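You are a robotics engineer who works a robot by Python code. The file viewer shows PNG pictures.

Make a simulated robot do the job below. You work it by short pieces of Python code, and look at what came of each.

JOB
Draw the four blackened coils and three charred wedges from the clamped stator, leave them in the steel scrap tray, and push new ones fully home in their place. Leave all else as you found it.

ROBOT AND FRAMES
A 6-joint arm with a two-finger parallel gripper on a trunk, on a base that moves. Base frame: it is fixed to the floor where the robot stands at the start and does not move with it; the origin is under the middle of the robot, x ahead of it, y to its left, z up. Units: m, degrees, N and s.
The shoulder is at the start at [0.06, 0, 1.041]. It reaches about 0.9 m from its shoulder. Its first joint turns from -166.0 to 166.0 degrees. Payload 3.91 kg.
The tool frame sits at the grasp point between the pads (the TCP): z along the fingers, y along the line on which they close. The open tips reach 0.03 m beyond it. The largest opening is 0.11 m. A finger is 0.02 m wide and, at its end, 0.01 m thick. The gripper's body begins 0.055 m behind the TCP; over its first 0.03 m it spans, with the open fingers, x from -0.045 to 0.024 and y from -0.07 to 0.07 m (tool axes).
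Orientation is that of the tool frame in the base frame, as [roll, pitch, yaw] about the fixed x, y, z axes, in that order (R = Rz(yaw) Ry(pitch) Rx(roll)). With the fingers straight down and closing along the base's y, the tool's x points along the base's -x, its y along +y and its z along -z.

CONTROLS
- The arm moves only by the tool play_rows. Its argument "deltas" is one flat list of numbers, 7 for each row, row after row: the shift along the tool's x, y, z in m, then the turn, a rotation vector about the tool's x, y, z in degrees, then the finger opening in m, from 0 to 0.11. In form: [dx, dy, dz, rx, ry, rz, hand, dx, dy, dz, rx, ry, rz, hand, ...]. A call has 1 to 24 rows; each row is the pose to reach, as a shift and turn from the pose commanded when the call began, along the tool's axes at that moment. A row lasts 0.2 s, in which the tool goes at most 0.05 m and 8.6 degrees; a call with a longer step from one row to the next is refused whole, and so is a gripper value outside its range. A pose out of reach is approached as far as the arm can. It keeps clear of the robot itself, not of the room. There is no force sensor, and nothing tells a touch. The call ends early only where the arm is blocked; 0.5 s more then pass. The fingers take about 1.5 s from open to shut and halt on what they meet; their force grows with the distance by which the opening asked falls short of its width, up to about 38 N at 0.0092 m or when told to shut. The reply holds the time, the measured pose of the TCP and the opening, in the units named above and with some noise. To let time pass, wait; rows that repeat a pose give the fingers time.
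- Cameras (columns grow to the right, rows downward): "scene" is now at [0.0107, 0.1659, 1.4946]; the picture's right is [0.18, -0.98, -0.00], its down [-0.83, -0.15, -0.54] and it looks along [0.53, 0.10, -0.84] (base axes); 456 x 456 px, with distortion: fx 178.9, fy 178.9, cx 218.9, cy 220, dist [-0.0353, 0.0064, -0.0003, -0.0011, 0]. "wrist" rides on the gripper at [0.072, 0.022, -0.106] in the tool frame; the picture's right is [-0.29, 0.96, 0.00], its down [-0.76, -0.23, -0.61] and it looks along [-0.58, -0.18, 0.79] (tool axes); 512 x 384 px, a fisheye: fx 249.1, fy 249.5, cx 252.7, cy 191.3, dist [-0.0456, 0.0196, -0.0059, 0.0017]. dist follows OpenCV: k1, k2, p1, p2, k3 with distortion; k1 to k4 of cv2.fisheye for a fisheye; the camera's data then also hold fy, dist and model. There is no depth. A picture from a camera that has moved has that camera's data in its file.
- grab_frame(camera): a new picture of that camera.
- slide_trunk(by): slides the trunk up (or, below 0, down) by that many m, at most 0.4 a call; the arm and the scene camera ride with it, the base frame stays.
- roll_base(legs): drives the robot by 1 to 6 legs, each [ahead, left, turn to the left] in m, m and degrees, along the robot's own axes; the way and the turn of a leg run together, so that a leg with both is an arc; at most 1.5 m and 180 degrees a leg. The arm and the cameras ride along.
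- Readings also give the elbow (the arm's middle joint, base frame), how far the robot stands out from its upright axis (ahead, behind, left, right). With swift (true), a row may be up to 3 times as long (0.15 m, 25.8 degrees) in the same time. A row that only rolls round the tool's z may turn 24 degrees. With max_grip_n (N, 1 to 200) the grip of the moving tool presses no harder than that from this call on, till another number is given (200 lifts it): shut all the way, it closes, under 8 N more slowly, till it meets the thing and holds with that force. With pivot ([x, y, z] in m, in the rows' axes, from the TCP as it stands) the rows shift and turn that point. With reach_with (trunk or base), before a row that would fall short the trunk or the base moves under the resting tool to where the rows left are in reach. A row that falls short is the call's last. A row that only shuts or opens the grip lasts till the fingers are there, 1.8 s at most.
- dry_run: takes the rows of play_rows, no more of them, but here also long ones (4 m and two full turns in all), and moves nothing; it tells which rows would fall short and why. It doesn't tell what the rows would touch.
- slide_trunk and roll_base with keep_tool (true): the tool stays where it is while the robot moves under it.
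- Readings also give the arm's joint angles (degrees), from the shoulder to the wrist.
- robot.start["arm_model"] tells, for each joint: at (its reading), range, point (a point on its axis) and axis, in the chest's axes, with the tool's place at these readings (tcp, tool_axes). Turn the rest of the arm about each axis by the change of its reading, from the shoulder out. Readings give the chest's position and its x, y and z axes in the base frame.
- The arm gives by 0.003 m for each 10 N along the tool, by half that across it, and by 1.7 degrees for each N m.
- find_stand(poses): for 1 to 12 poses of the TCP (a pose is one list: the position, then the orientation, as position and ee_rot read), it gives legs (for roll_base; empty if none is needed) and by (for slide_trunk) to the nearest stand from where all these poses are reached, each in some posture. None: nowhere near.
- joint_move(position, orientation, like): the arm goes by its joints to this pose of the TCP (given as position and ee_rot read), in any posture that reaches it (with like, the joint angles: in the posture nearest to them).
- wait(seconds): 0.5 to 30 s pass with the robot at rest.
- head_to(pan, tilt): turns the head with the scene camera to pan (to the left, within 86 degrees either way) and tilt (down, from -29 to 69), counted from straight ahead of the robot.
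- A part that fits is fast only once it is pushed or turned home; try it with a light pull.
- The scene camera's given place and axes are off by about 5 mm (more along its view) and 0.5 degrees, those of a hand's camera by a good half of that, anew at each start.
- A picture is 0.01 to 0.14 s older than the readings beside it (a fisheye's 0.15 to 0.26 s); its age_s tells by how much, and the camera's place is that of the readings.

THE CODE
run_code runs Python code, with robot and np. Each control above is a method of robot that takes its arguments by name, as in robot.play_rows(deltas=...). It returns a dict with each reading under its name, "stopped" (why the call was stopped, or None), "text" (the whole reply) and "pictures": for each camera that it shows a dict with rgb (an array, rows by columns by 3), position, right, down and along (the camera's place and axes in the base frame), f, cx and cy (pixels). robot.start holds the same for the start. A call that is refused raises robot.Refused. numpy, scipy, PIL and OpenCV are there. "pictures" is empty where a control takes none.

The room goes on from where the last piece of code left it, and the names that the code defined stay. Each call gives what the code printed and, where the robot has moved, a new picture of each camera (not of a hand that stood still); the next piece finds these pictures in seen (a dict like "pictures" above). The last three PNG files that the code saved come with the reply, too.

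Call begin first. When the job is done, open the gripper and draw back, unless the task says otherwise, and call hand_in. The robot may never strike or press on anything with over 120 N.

Request:
begin()

```text
The code runs in /workdir/runs/start0.
t: 0.0
position: [0.3911, -0.2379, 1.1192]
ee_rot: [-180.0, 0.0, -180.0]
width: 0.11
joint angles: [35.7, 16.9, 0.0, 80.6, 0.0, 82.5, -35.7]
elbow: [0.1216, -0.0451, 1.3984]
trunk travel left (down, up): [-0.481, 0.109]
robot x, y, heading: [-0.0019, -0.0025, -0.2]
stands out: [0.444, 0.296, 0.296, 0.307]
chest position: [-0.0, 0.0007, 1.0411]
chest axes: [[1.0, 0.0, -0.0004], [0.0, 1.0, 0.0], [0.0004, 0.0, 1.0]]
head pan, tilt: [10.6, 57.4]
at 0 s; pictures: scene, wrist
```

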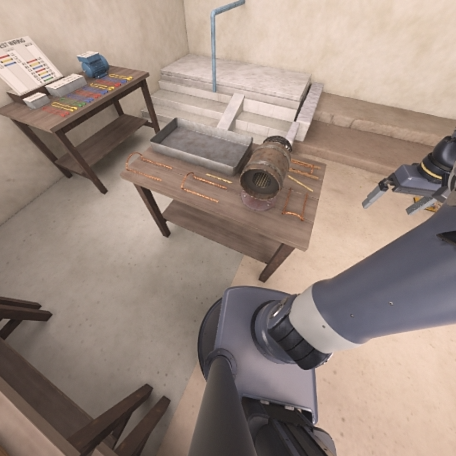

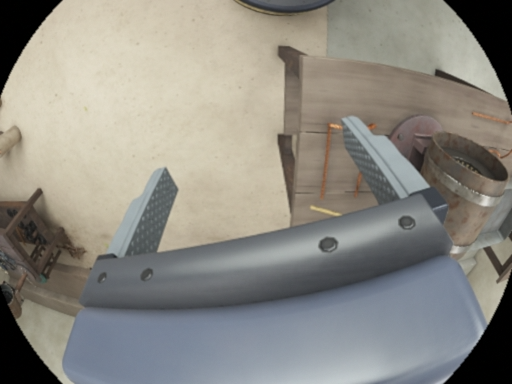

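```python
import cv2, json
from PIL import Image
s=robot.start
for k,v in s.items():
    if k not in('pictures','text'): print(k,v)
for c,p in s['pictures'].items():
    print(c,{k:v for k,v in p.items() if k!='rgb'}, p['rgb'].shape)
def save(img,name,box=None,z=2):
    if box: img=img[box[1]:box[3],box[0]:box[2]]
    im=cv2.resize(img,None,fx=z,fy=z,interpolation=cv2.INTER_CUBIC)
    Image.fromarray(im).save(name)
save(s['pictures']['scene']['rgb'],'a.png',(110,100,340,290),5)
```

```text
stopped None
t 0.0
position [0.3911, -0.2379, 1.1192]
ee_rot [-180.0, 0.0, -180.0]
width 0.11
joint angles [35.7, 16.9, 0.0, 80.6, 0.0, 82.5, -35.7]
elbow [0.1216, -0.0451, 1.3984]
trunk travel left (down, up) [-0.481, 0.109]
robot x, y, heading [-0.0019, -0.0025, -0.2]
stands out [0.444, 0.296, 0.296, 0.307]
chest position [-0.0, 0.0007, 1.0411]
chest axes [[1.0, 0.0, -0.0004], [0.0, 1.0, 0.0], [0.0004, 0.0, 1.0]]
head pan, tilt [10.6, 57.4]
arm_model {'at': [35.7, 16.92, 0.0, 80.58, 0.0, 82.5, -35.69], 'range': [[-164.0, 164.0], [-84.0, 118.0], [0.0, 0.0], [2.0, 152.0], [-164.0, 164.0], [-115.0, 115.0], [-172.0, 172.0]], 'point': [[0.0597, 0.0, -0.1654], [0.0596, 0.0, 0.0002], [0.0854, -0.0185, 0.1047], [0.1222, -0.0451, 0.3572], [0.2056, -0.105, 0.3134], [0.3896, -0.2372, 0.2837], [0.3896, -0.2372, 0.2137]], 'axis': [[0.0004, 0.0, -1.0], [0.5835, 0.8121, 0.0002], [0.0, 0.0, 0.0], [0.5835, 0.8121, 0.0002], [0.8052, -0.5785, -0.1302], [0.5835, 0.8121, 0.0001], [0.0003, -0.0001, -1.0]], 'slides': [False, False, False, False, False, False, False], 'tcp': [0.3897, -0.2372, 0.0787], 'tool_axes': [[-1.0, 0.0001, -0.0003], [0.0001, 1.0, -0.0001], [0.0003, -0.0001, -1.0]]}
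scene {'position': array([0.0107, 0.1659, 1.4946]), 'right': array([ 1.835e-01, -9.830e-01, -1.000e-04]), 'down': array([-0.8283, -0.1546, -0.5385]), 'along': array([ 0.5294,  0.0989, -0.8426]), 'f': 178.9, 'cx': 218.9, 'cy': 220.0, 'fy': 178.9, 'dist': array([-0.0353,  0.0064, -0.0003, -0.0011,  0.    ]), 'model': 'radial', 'age_s': 0.085} (456, 456, 3)
wrist {'position': array([ 0.319 , -0.2154,  1.2241]), 'right': array([2.902e-01, 9.570e-01, 6.000e-04]), 'down': array([ 0.7603, -0.231 ,  0.6071]), 'along': array([ 0.5811, -0.1757, -0.7946]), 'f': 249.1, 'cx': 252.7, 'cy': 191.3, 'fy': 249.5, 'dist': array([-0.0456,  0.0196, -0.0059,  0.0017]), 'model': 'fisheye', 'age_s': 0.187} (384, 512, 3)
at 0 s; pictures: a.png
```

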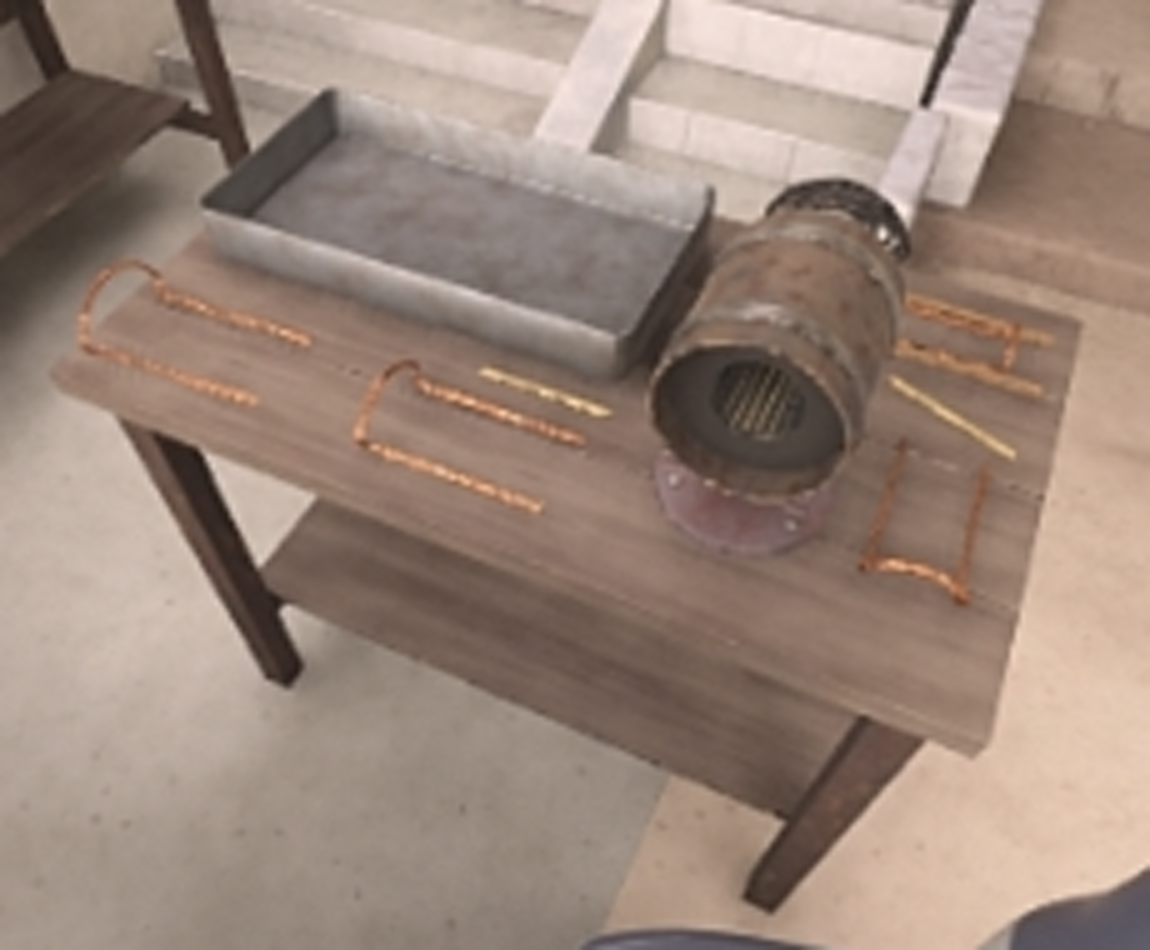

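```python
from scipy.spatial.transform import Rotation as Rot
from scipy.optimize import least_squares
import time, pickle
np.set_printoptions(precision=4,suppress=True)
def Kof(p): return np.array([[p['f'],0,p['cx']],[0,p.get('fy',p['f']),p['cy']],[0,0,1.]])
def Rc(p):
    M=np.array([p['right'],p['down'],p['along']]).T
    U,_,Vt=np.linalg.svd(M); return U@Vt
def ray(p,uv):
    uv=np.array(uv,float).reshape(-1,1,2)
    if p['model']=='fisheye': n=cv2.fisheye.undistortPoints(uv,Kof(p),np.array(p['dist'],float))
    else: n=cv2.undistortPointsIter(uv,Kof(p),np.array(p['dist'],float),None,None,(3,50,1e-9))
    n=n.reshape(-1,2); d=np.c_[n,np.ones(len(n))]@Rc(p).T
    d/=np.linalg.norm(d,axis=1)[:,None]
    return d[0] if len(d)==1 else d
def proj(p,X):
    X=np.array(X,float).reshape(-1,3); c=(X-p['position'])@Rc(p)
    if p['model']=='fisheye':
        r=np.hypot(c[:,0],c[:,1])+1e-12; th=np.arctan2(r,c[:,2]); k=p['dist']
        td=th*(1+k[0]*th**2+k[1]*th**4+k[2]*th**6+k[3]*th**8)
        uv=np.c_[p['f']*td*c[:,0]/r+p['cx'],p['fy']*td*c[:,1]/r+p['cy']]
    else:
        uv=cv2.projectPoints(c,np.zeros(3),np.zeros(3),Kof(p),np.array(p['dist'],float))[0].reshape(-1,2)
    return uv[0] if len(uv)==1 else uv
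def onz(p,uv,z):
    d=ray(p,uv); 
    if d.ndim==1: return p['position']+d*(z-p['position'][2])/d[2]
    return p['position']+d*((z-p['position'][2])/d[:,2])[:,None]
def onplane(p,uv,P0,n):
    d=ray(p,uv); t=((np.array(P0)-p['position'])@n)/(d@n)
    return p['position']+d*(t if d.ndim==1 else t[:,None])
def tri(obs):
    A=np.zeros((3,3));b=np.zeros(3)
    for p,uv in obs:
        d=ray(p,uv);M=np.eye(3)-np.outer(d,d);A+=M;b+=M@p['position']
    X=np.linalg.solve(A,b)
    return X,[np.round(proj(p,X)-np.array(uv),1) for p,uv in obs]
S0=s['pictures']['scene'];W0=s['pictures']['wrist']
def z5(u,v,box=(110,100),z=5): return ((u+.5)/z-.5+box[0],(v+.5)/z-.5+box[1])
print(tri([(S0,z5(985,742)),(W0,(300,56))]))
print(onz(S0,z5(770,910),0),onz(S0,z5(288,686),0))
for zt in (0.7,0.75,0.8):
    print(zt,[onz(S0,z5(*q),zt) for q in [(985,742),(1083,322),(50,372),(742,490)]])
save(W0['rgb'],'b.png',(256,30,512,280),4)
```

```text
(array([ 0.3836, -0.1493,  0.7865]), [array([0.1, 0.1]), array([0.2, 0.2])])
[ 0.4293 -0.1278  0.    ] [0.6769 0.7834 0.    ]
0.7 [array([ 0.4297, -0.1876,  0.7   ]), array([ 1.0817, -0.369 ,  0.7   ]), array([0.7365, 0.9468, 0.7   ]), array([0.7013, 0.0663, 0.7   ])]
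0.75 [array([ 0.4033, -0.1653,  0.75  ]), array([ 1.0143, -0.3353,  0.75  ]), array([0.6908, 0.8976, 0.75  ]), array([0.6578, 0.0725, 0.75  ])]
0.8 [array([ 0.377 , -0.1431,  0.8   ]), array([ 0.9469, -0.3016,  0.8   ]), array([0.6451, 0.8485, 0.8   ]), array([0.6144, 0.0788, 0.8   ])]
at 0 s; pictures: b.png
```

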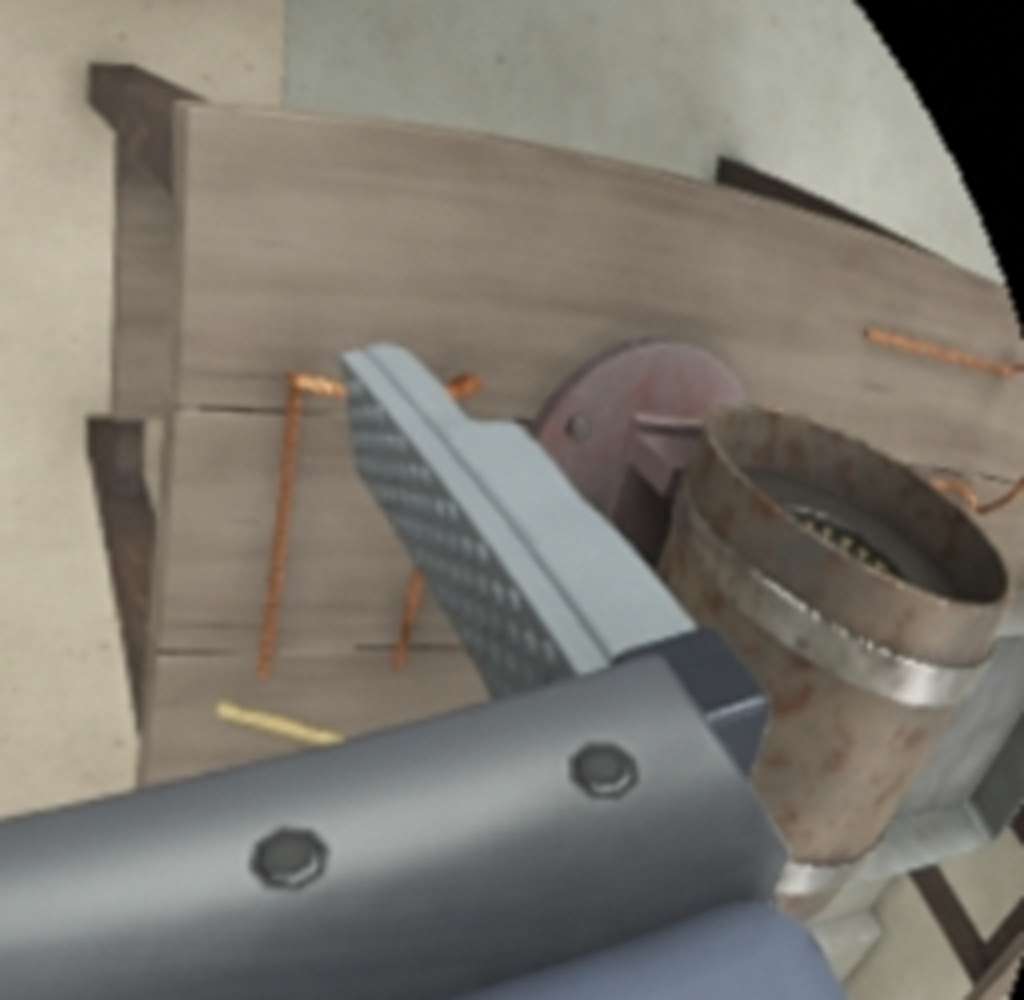

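```python
def Rof(e): return Rot.from_euler('xyz',e,degrees=True).as_matrix()
def eul(R): return Rot.from_matrix(R).as_euler('xyz',degrees=True)
class St: pass
st=St(); st.p=np.array(s['position']); st.R=Rof(s['ee_rot']); st.w=0.11; st.last=s
def brief(r):
    return 't=%.1f pos=%s rot=%s w=%.4f j=%s stop=%s'%(r['t'],np.array(r['position']),np.array(r['ee_rot']),r['width'],r['joint angles'],r['stopped'])
def sync(r):
    st.p=np.array(r['position']);st.R=Rof(r['ee_rot']);st.last=r
def rows_for(poses,p0,R0):
    out=[]
    for p,R,w in poses:
        out+=list(R0.T@(p-p0))+list(Rot.from_matrix(R0.T@R).as_rotvec(degrees=True))+[float(w)]
    return [float(x) for x in out]
def interp(p0,R0,p1,R1,w,step=0.04,astep=7.5):
    rv=Rot.from_matrix(R0.T@R1).as_rotvec()
    n=max(1,int(np.ceil(np.linalg.norm(p1-p0)/step-1e-6)),int(np.ceil(np.degrees(np.linalg.norm(rv))/astep-1e-6)))
    return [(p0+(p1-p0)*i/n,R0@Rot.from_rotvec(rv*i/n).as_matrix(),w) for i in range(1,n+1)]
def play(poses,verbose=True,**kw):
    r=None
    for i in range(0,len(poses),24):
        ch=poses[i:i+24]
        r=robot.play_rows(deltas=rows_for(ch,st.p,st.R),**kw)
        st.last=r; st.w=ch[-1][2]
        err=np.linalg.norm(np.array(r['position'])-ch[-1][0])
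        if r['stopped'] or err>0.012:
            print('!! STOP/ERR',r['stopped'],round(err,4),r['text'][:600]); sync(r); st.ok=False; return r
        st.p=ch[-1][0].copy();st.R=ch[-1][1].copy()
    st.ok=True
    if verbose: print(brief(r),'err',np.round((np.array(r['position'])-st.p)*1000,1))
    return r
def goto(p=None,R=None,w=None,step=0.04,astep=7.5,verbose=True,**kw):
    p=st.p if p is None else np.array(p,float); R=st.R if R is None else R; w=st.w if w is None else w
    return play(interp(st.p,st.R,p,R,w,step,astep),verbose,**kw)
def dry(p,R,w=None):
    w=st.w if w is None else w
    r=robot.dry_run(deltas=rows_for([(np.array(p,float),R,w)],st.p,st.R)); return r['text']
def Rzx(z,x):
    z=np.array(z,float);z/=np.linalg.norm(z);x=np.array(x,float);x=x-z*(x@z);x/=np.linalg.norm(x)
    return np.array([x,np.cross(z,x),z]).T
def Rzy(z,y):
    z=np.array(z,float);z/=np.linalg.norm(z);y=np.array(y,float);y=y-z*(y@z);y/=np.linalg.norm(y)
    return np.array([np.cross(y,z),y,z]).T
def grab(c='wrist'):
    r=robot.grab_frame(camera=c); return r['pictures'][c]
r=goto([0.42,-0.2,1.25])
print(r['text'])
r=goto([0.60,0.0,1.27],Rzx([0,0,-1],[-0.966,0.259,0]))
```

```text
t=1.3 pos=[ 0.418  -0.2002  1.2504] rot=[-179.9   -0.1 -180. ] w=0.1100 j=[29.2, 16.8, 0.0, 58.3, -0.1, 104.9, -29.2] stop=None err [-2.  -0.2  0.4]
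t: 1.3
position: [0.418, -0.2002, 1.2504]
ee_rot: [-179.9, -0.1, -180.0]
width: 0.11
joint angles: [29.2, 16.8, 0.0, 58.3, -0.1, 104.9, -29.2]
elbow: [0.1292, -0.0378, 1.4]
joints allow a turn about the tool's z of: [200.0, -140.0]
trunk travel left (down, up): [-0.481, 0.109]
robot x, y, heading: [-0.0019, -0.0025, -0.2]
stands out: [0.47, 0.296, 0.296, 0.296]
chest position: [-0.0, 0.0008, 1.0411]
chest axes: [[1.0, 0.0, -0.0004], [0.0, 1.0, -0.0001], [0.0004, 0.0001, 1.0]]
head pan, tilt: [10.6, 57.4]
!! STOP/ERR None 0.0489 t: 3.1
position: [0.5669, -0.0355, 1.2637]
ee_rot: [-179.8, 0.5, 167.6]
width: 0.11
joint angles: [3.9, 35.8, 0.0, 28.8, -0.3, 114.8, 8.4]
elbow: [0.2492, -0.0166, 1.3529]
out of reach, approached as far as the arm can: row 6 (row 6: joint 5 at its end (1 is at the shoulder); short by 0.011 m and 1.0 degrees)
joints allow a turn about the tool's z of: [160.0, -180.0]
trunk travel left (down, up): [-0.481, 0.109]
robot x, y, heading: [-0.0019, -0.0025, -0.2]
stands out: [0.614, 0.296, 0.296, 0.296]
chest position: [0.0005, 0.0011, 1.0411]
chest axes: [[1.0, 0.0, -0.0009], [0.0, 1.0, -0.0004], [
at 3 s; pictures: scene, wrist
```

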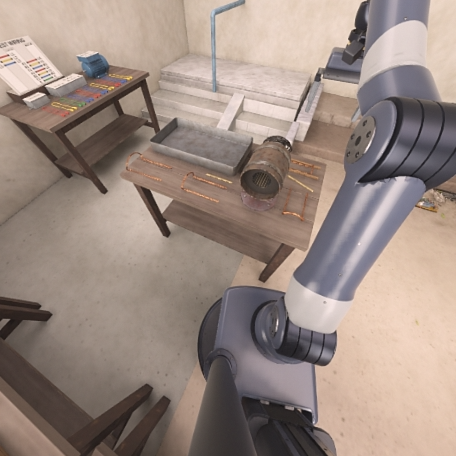

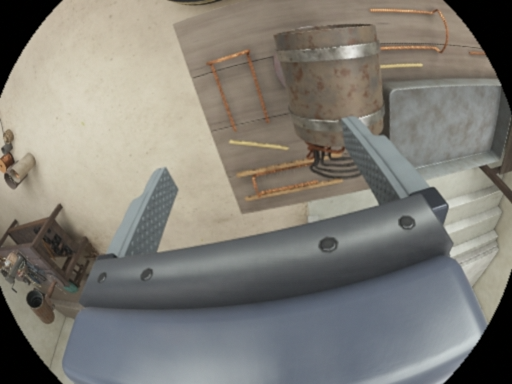

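```python
W1=seen['wrist'];S1=seen['scene']
save(W1['rgb'],'a.png',(170,0,512,230),4)
ims=[]
for pan,tilt in [(-50,40),(0,35),(-25,15)]:
    robot.head_to(pan=pan,tilt=tilt); ims.append(grab('scene'))
Sa,Sb,Sc=ims
save(Sa['rgb'],'b.png',None,2.5);save(Sb['rgb'],'c.png',None,2.5)
```

```text
at 8 s; pictures: scene, wrist, a.png, b.png, c.png
```

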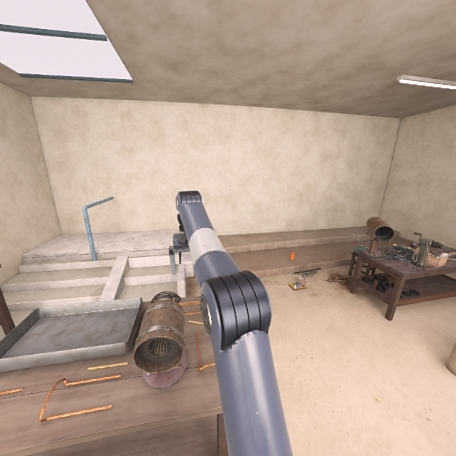

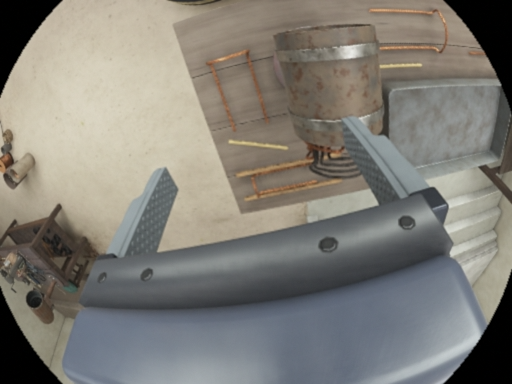

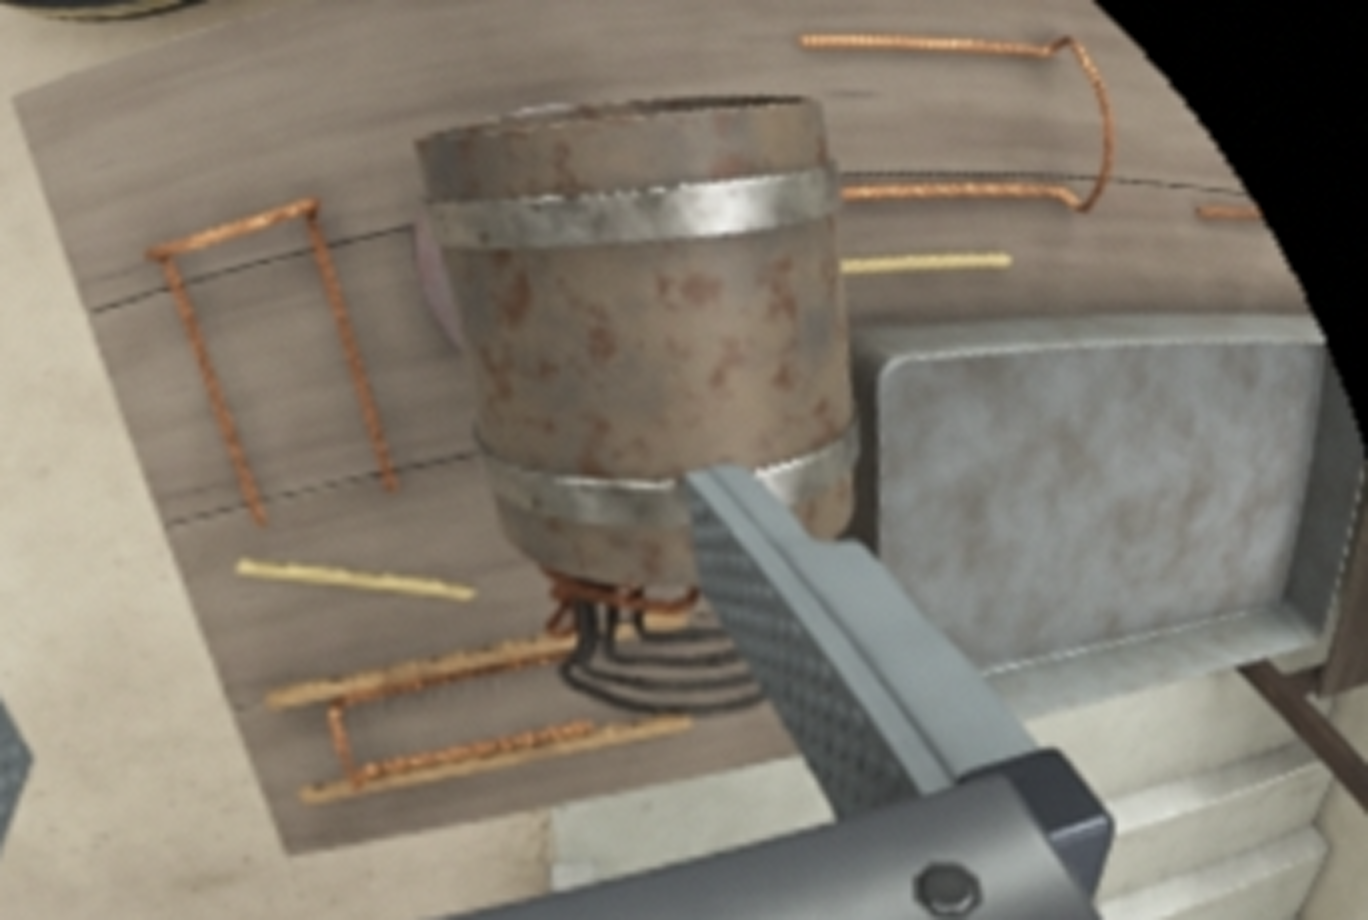

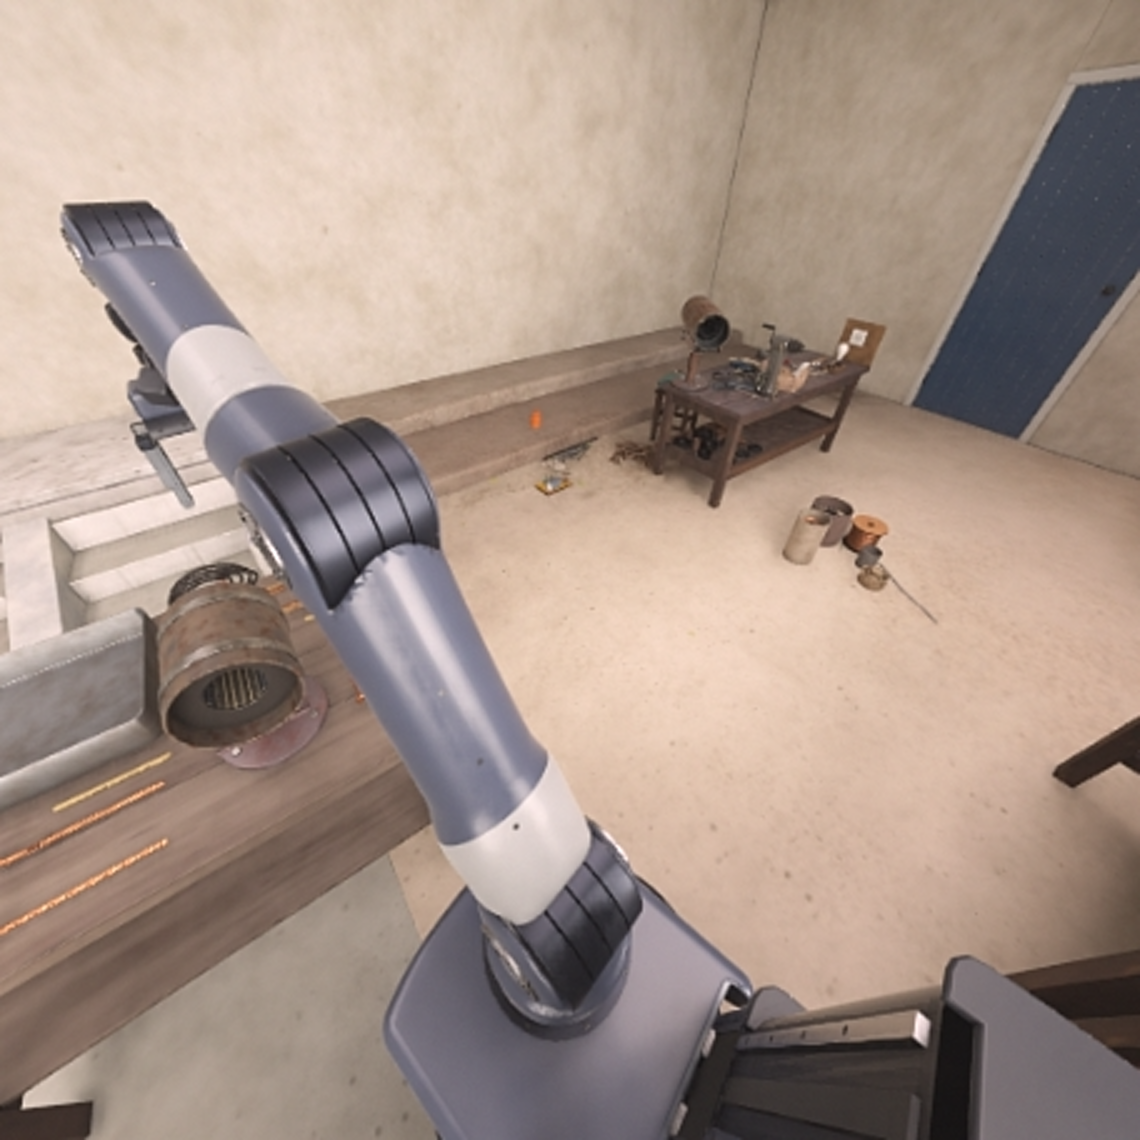

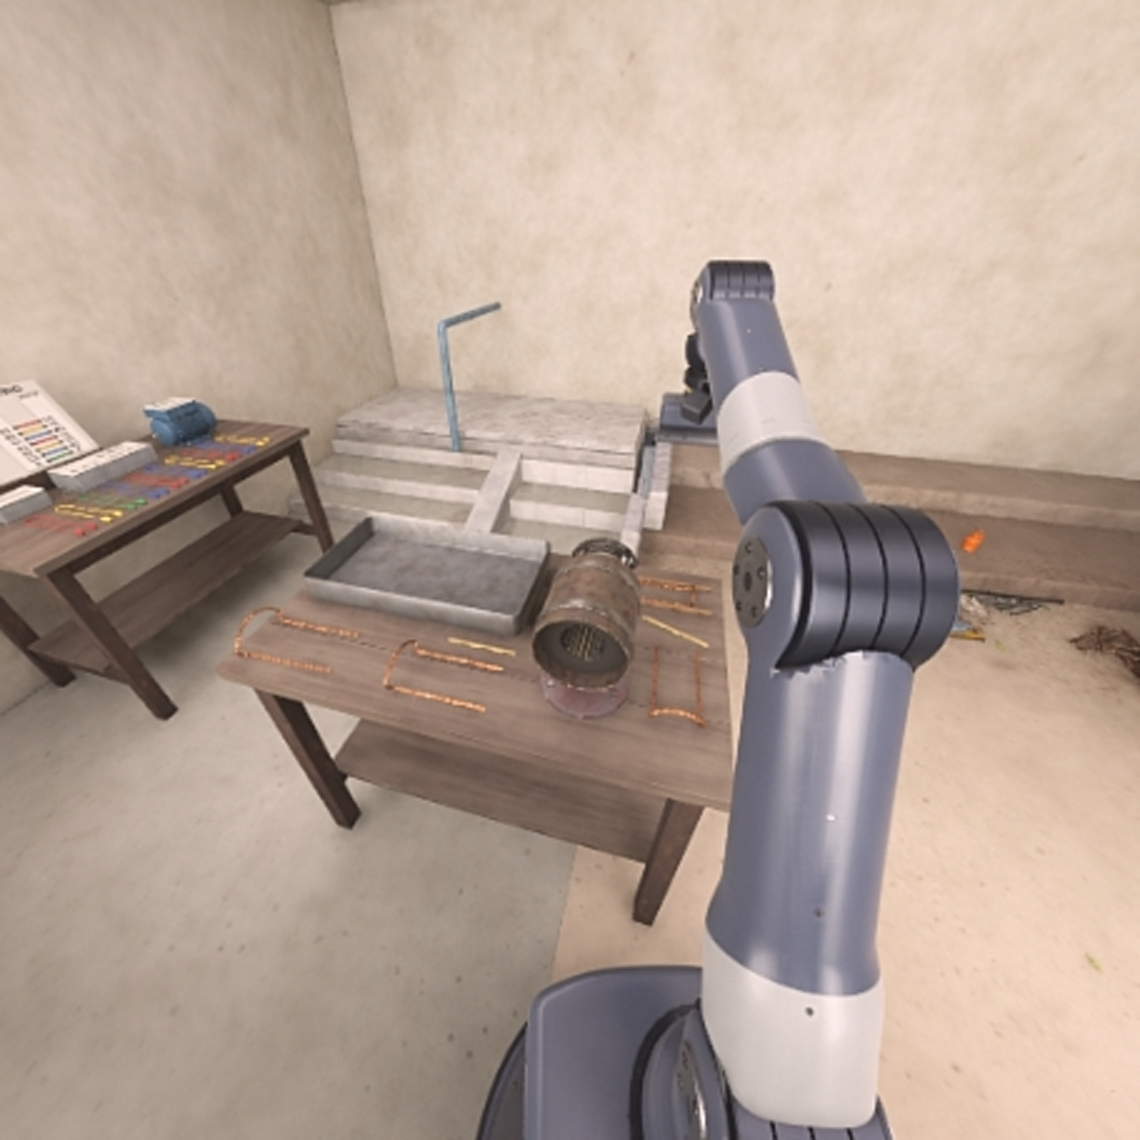

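```python
f=lambda u,v:((u+.5)/2.5-.5,(v+.5)/2.5-.5)
for q in [(640,552),(730,568),(960,592),(1140,620),(290,510),(470,540),(165,718),(980,635)]:
    print('Sb',q,onz(Sb,f(*q),0))
for q in [(440,490),(550,490),(650,440),(715,505),(800,562),(1065,785)]:
    print('Sa',q,onz(Sa,f(*q),0))
g=lambda u,v:((u+.5)/4-.5+170,(v+.5)/4-.5)
for q in [(15,98),(290,855)]: print(onz(W1,g(*q),0.787))
print(tri([(S0,z5(1083,322)),(W1,g(290,855))]))
print(tri([(S0,z5(985,742)),(W1,g(15,98)),(W0,(300,56))]))
def topview(p,z,xr,yr,res=0.005):
    xs=np.arange(xr[1],xr[0],-res);ys=np.arange(yr[1],yr[0],-res)
    X,Y=np.meshgrid(xs,ys,indexing='ij');P=np.c_[X.ravel(),Y.ravel(),np.full(X.size,z)]
    c=(P-p['position'])@Rc(p)
    uv=proj(p,P).astype(np.float32); uv[c[:,2]/np.linalg.norm(c,axis=1)<0.3]=-10
    return cv2.remap(p['rgb'],uv[:,0].reshape(X.shape),uv[:,1].reshape(X.shape),cv2.INTER_CUBIC)
tv=np.hstack([topview(p,0,(-1,3),(-2.5,2.5),0.008) for p in (Sb,Sa)])
Image.fromarray(tv).save('a.png')
```

```text
Sb (640, 552) [ 2.1925 -0.3945  0.    ]
Sb (730, 568) [ 2.035  -0.8807  0.    ]
Sb (960, 592) [ 1.8171 -2.0711  0.    ]
Sb (1140, 620) [ 1.5923 -2.8515  0.    ]
Sb (290, 510) [ 2.6947  1.9295 -0.    ]
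Sb (470, 540) [2.3208 0.6306 0.    ]
Sb (165, 718) [1.0594 1.6583 0.    ]
Sb (980, 635) [ 1.4996 -1.9265  0.    ]
Sa (440, 490) [ 2.0665 -1.3175  0.    ]
Sa (550, 490) [ 1.5349 -1.7644  0.    ]
Sa (650, 440) [ 1.4083 -2.7904  0.    ]
Sa (715, 505) [ 0.6641 -2.2823  0.    ]
Sa (800, 562) [ 0.1009 -2.0739  0.    ]
Sa (1065, 785) [-0.951  -1.4824  0.    ]
[ 0.3905 -0.143   0.787 ]
[ 0.9605 -0.2953  0.787 ]
(array([ 0.9547, -0.2987,  0.7938]), [array([-1.2, -0.1]), array([-1.9,  0.7])])
(array([ 0.3867, -0.1484,  0.7793]), [array([-0.9,  0.1]), array([-1.7,  0.1]), array([0.4, 1.3])])
at 8 s; pictures: a.png
```

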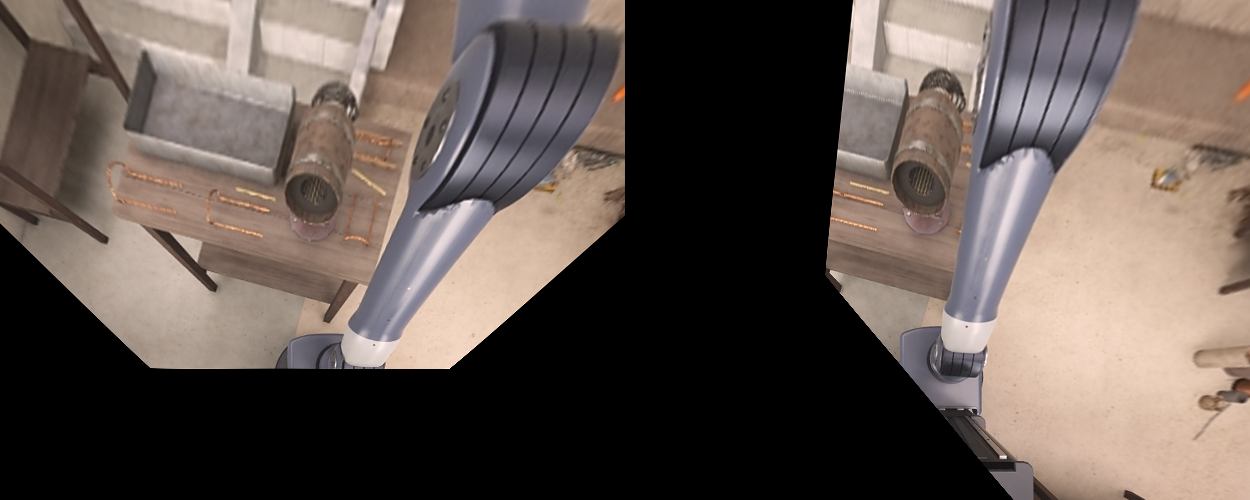

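```python
Rdown=Rof([180,0,180])
r=goto([0.36,-0.1,1.22],Rdown)
def base(r=None):
    r=r or st.last; return np.array(r['robot x, y, heading'])
def drive(x,y,h,**kw):
    b=base(); a=np.radians(b[2]); d=np.array([x-b[0],y-b[1]])
    ah=d@[np.cos(a),np.sin(a)]; le=d@[-np.sin(a),np.cos(a)]; dh=(h-b[2]+180)%360-180
    legs=[]
    if np.hypot(ah,le)>0.003: legs.append([float(ah),float(le),0.])
    if abs(dh)>0.3: legs.append([0.,0.,float(dh)])
    r=robot.roll_base(legs=legs,**kw); sync(r); print(brief(r),base(r)); return r
U=np.array([0.967,-0.254,0]);V=np.array([0.254,0.967,0])
def uv2(u,v): return (U*u+V*v)[:2]
r=drive(*uv2(0,-0.55),-15)
r=drive(*uv2(0.9,-0.6),-15)
r=robot.head_to(pan=55,tilt=45); print(r['text'])
```

```text
t=9.4 pos=[ 0.3612 -0.0999  1.219 ] rot=[179.6   0.2 179.9] w=0.1100 j=[18.7, 1.5, 0.0, 79.9, 0.5, 98.5, -18.4] stop=None err [ 1.2  0.1 -1. ]
t=13.3 pos=[ 0.1846 -0.7154  1.2197] rot=[179.7   0.  164.5] w=0.1100 j=[18.6, 1.5, 0.0, 79.8, 0.3, 98.7, -18.6] stop=None [ -0.1369  -0.5239 -15.7   ]
t=18.2 pos=[ 1.0272 -1.0059  1.2208] rot=[179.8   0.  164.2] w=0.1100 j=[18.5, 1.5, 0.0, 79.8, 0.2, 98.7, -18.6] stop=None [  0.7077  -0.8117 -15.8   ]
t: 20.1
position: [1.0271, -1.0059, 1.2208]
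ee_rot: [179.8, 0.0, 164.2]
width: 0.11
joint angles: [18.5, 1.5, 0.0, 79.8, 0.2, 98.7, -18.6]
elbow: [0.7481, -0.8177, 1.4045]
trunk travel left (down, up): [-0.481, 0.109]
robot x, y, heading: [0.7076, -0.8117, -15.8]
stands out: [0.409, 0.296, 0.296, 0.296]
chest position: [0.7079, -0.8118, 1.0414]
chest axes: [[0.9618, -0.2736, -0.0001], [0.2736, 0.9618, -0.0003], [0.0002, 0.0003, 1.0]]
head pan, tilt: [54.9, 45.0]
at 20 s; pictures: scene, wrist
```

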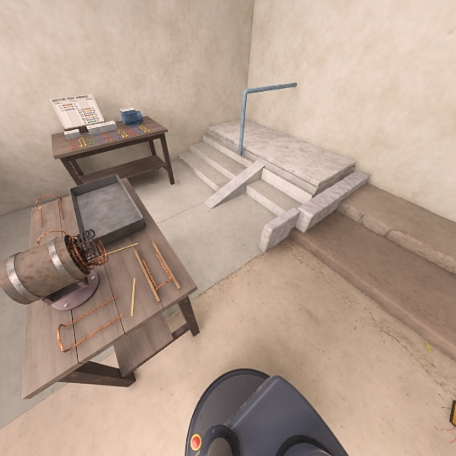

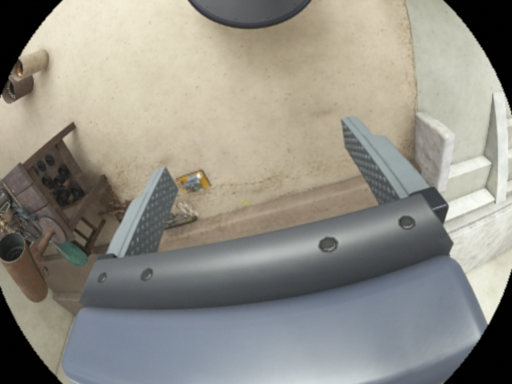

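```python
S2=seen['scene']
save(S2['rgb'],'a.png',(0,170,220,400),5)
for q in [(260,247),(265,252),(206,206),(211,209),(290,238),(455,365),(195,336),(180,158)]:
    P=onz(S2,q,0);print(q,P,P@U,P@V)
Image.fromarray(topview(S2,0,(0,3),(-1.5,1.5),0.004)).save('b.png')
```

```text
(260, 247) [ 1.8928 -0.2258 -0.    ] 1.8876876007749843 0.26246072166621615
(265, 252) [ 1.8699 -0.2972  0.    ] 1.8836632903130193 0.18757250737952902
(206, 206) [2.0262 0.649  0.    ] 1.794464985556382 1.1421987467948047
(211, 209) [2.0226 0.5602 0.    ] 1.8135579554657788 1.0554847002378818
(290, 238) [ 2.2054 -0.4216  0.    ] 2.2397580529117374 0.15249029190431163
(455, 365) [ 1.8614 -1.7696  0.    ] 2.2493972146158376 -1.238376580341613
(195, 336) [ 0.8901 -0.2636  0.    ] 0.9276584996729177 -0.02877085964142206
(180, 158) [ 2.7364  1.9322 -0.    ] 2.15531802427785 2.563512910860002
at 20 s; pictures: a.png, b.png
```

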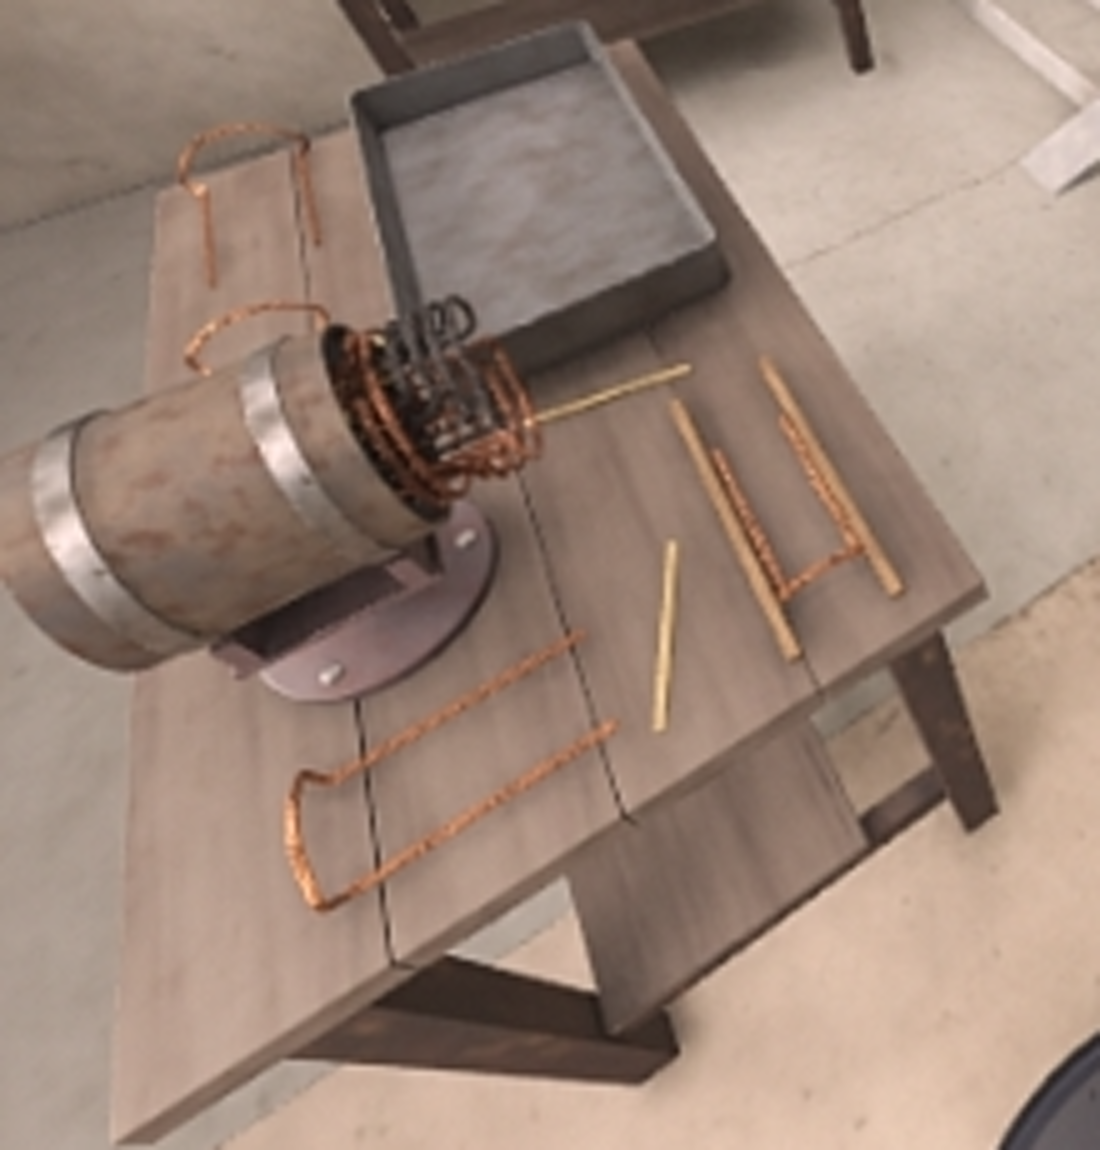

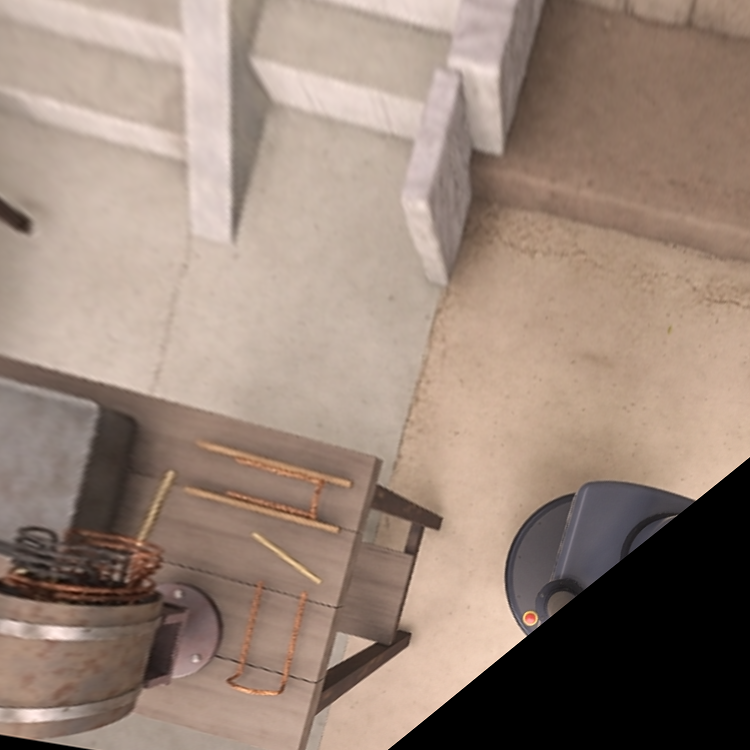

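```python
r=drive(*uv2(1.5,-0.55),75)
r=drive(*uv2(1.48,-0.05),75)
r=drive(*uv2(1.48,0.0),165)
r=robot.head_to(pan=-25,tilt=40); print(r['text'])
```

```text
t=27.4 pos=[ 1.4966 -0.5875  1.2217] rot=[ 179.8    0.  -103.4] w=0.1100 j=[18.5, 1.5, 0.0, 79.8, 0.2, 98.7, -18.6] stop=None [ 1.3172 -0.9151 76.7   ]
t=30.7 pos=[ 1.5997 -0.1069  1.2206] rot=[ 179.8    0.  -104.1] w=0.1100 j=[18.5, 1.5, 0.0, 79.8, 0.2, 98.7, -18.6] stop=None [ 1.4122 -0.4321 75.9   ]
t=35.3 pos=[ 1.108  -0.1879  1.2206] rot=[179.7   0.  -14.5] w=0.1100 j=[18.5, 1.5, 0.0, 79.8, 0.2, 98.7, -18.6] stop=None [  1.4336  -0.3752 165.2   ]
t: 37.2
position: [1.1089, -0.1874, 1.2204]
ee_rot: [179.7, 0.0, -14.6]
width: 0.11
joint angles: [18.5, 1.5, 0.0, 79.8, 0.2, 98.7, -18.6]
elbow: [1.3928, -0.3695, 1.4043]
trunk travel left (down, up): [-0.481, 0.109]
robot x, y, heading: [1.4336, -0.3752, 165.2]
stands out: [0.409, 0.296, 0.296, 0.296]
chest position: [1.4335, -0.3753, 1.0405]
chest axes: [[-0.9675, 0.2528, -0.0001], [-0.2528, -0.9675, -0.0003], [-0.0002, -0.0002, 1.0]]
head pan, tilt: [-24.9, 40.0]
at 37 s; pictures: scene, wrist
```

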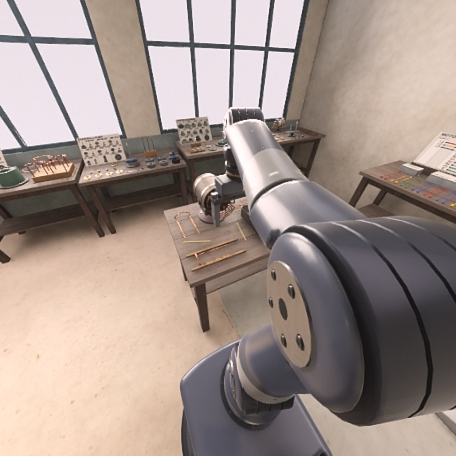

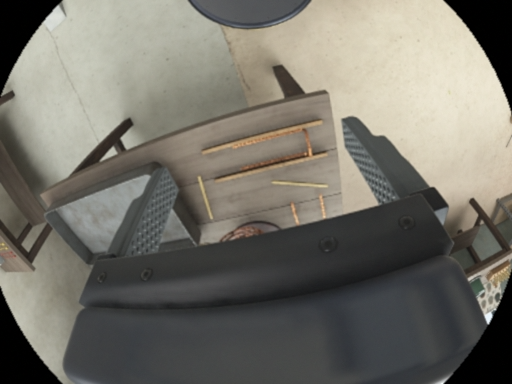

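```python
h=lambda u,v:((u+.5)/5-.5,(v+.5)/5-.5+170)
# near-end centre & far end top
X,e=tri([(S0,z5(757,415)),(Sa,f(232,692)),(Sb,f(583,645))]);print(X,e,X@U,X@V)
X,e=tri([(S2,h(400,400)),(W1,g(690,560)),(S0,z5(820,270))]);print(X,e,X@U,X@V)
X,e=tri([(S2,h(688,370)),(seen['wrist'],(199,177))]);print(X,e,X@U,X@V)
# hand-eye
p=seen['wrist'];Rt=Rof(st.last['ee_rot'])
print(Rt.T@(p['position']-np.array(st.last['position'])),Rt.T@Rc(p))
CAMP=np.array([0.072,0.022,-0.106]);CAMR=Rof(s['ee_rot']).T@Rc(W0);print(CAMR)
def look(cam,target,xhint,px=(252,110)):
    d=Rof(s['ee_rot']).T@ray(W0,px)
    a=np.array(target,float)-cam;a/=np.linalg.norm(a)
    A=Rzx(d,[1,0,0]);B=Rzx(a,xhint);R=B@A.T
    return np.array(cam)-R@CAMP,R
Z=np.array([0,0,1.])
T=lambda u,v,z:U*u+V*v+Z*z
p,R=look(T(1.05,0.23,0.99),T(0.78,0.23,0.97),-Z);print(p,eul(R));print(dry(p,R))
p,R=look(T(1.05,0.23,0.99),T(0.78,0.23,0.97),Z);print(p,eul(R));print(dry(p,R))
```

```text
[0.4789 0.1032 1.0441] [array([ 0.2, -1.5]), array([0.9, 0.5]), array([-0.2,  0.7])] 0.4368833407076854 0.22140317369868254
[0.735  0.0482 0.978 ] [array([ 0.7, -1.9]), array([-3.6, -3. ]), array([-0.1, -0.3])] 0.6985343634483955 0.23334277249657348
[0.9301 0.0934 0.7706] [array([-0.2, -0.1]), array([ 0.1, -0.3])] 0.875706154708873 0.3265596695360261
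[ 0.0738  0.0201 -0.1062] [[-0.2899 -0.7599 -0.5818]
 [ 0.957  -0.229  -0.1779]
 [ 0.002  -0.6084  0.7936]]
[[-0.2902 -0.7603 -0.5811]
 [ 0.957  -0.231  -0.1757]
 [-0.0006 -0.6071  0.7946]]
[ 0.954  -0.0011  1.0164] [174.2896  68.0072 -14.7173]
every row is in reach
[ 0.9534 -0.0244  0.9452] [ -5.7104 -76.4816 -14.7173]
would fall short: row 1 (row 1: joint 4 at its end (1 is at the shoulder); short by 0.071 m and 35.0 degrees; another posture of the arm reaches the last pose; with reach_with the robot looks for a place from which the rows are in reach)
at 37 s; pictures: scene, wrist
```

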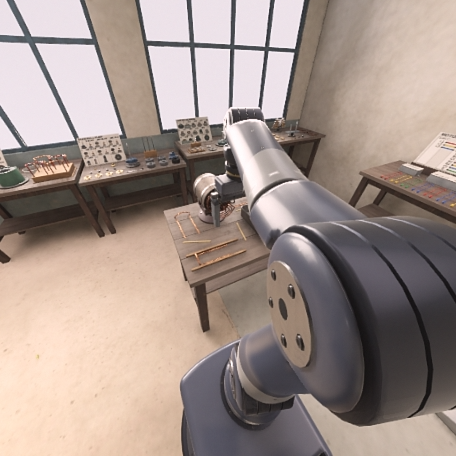

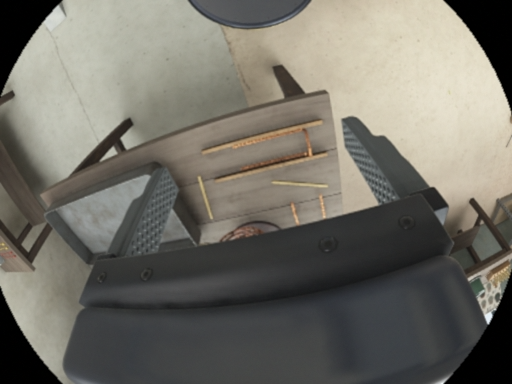

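```python
p,R=look(T(1.02,0.23,1.02),T(0.72,0.23,1.0),-Z)
r=goto(p,R)
W3=grab();save(W3['rgb'],'a.png',(130,10,380,220),5)
```

```text
t=39.9 pos=[0.927  0.0085 1.0463] rot=[175.1  68.4 -14.4] w=0.1100 j=[37.8, 34.8, 0.0, 94.3, 102.5, 41.0, -123.6] stop=None err [ 1.8  2.  -1.1]
at 40 s; pictures: scene, wrist, a.png
```

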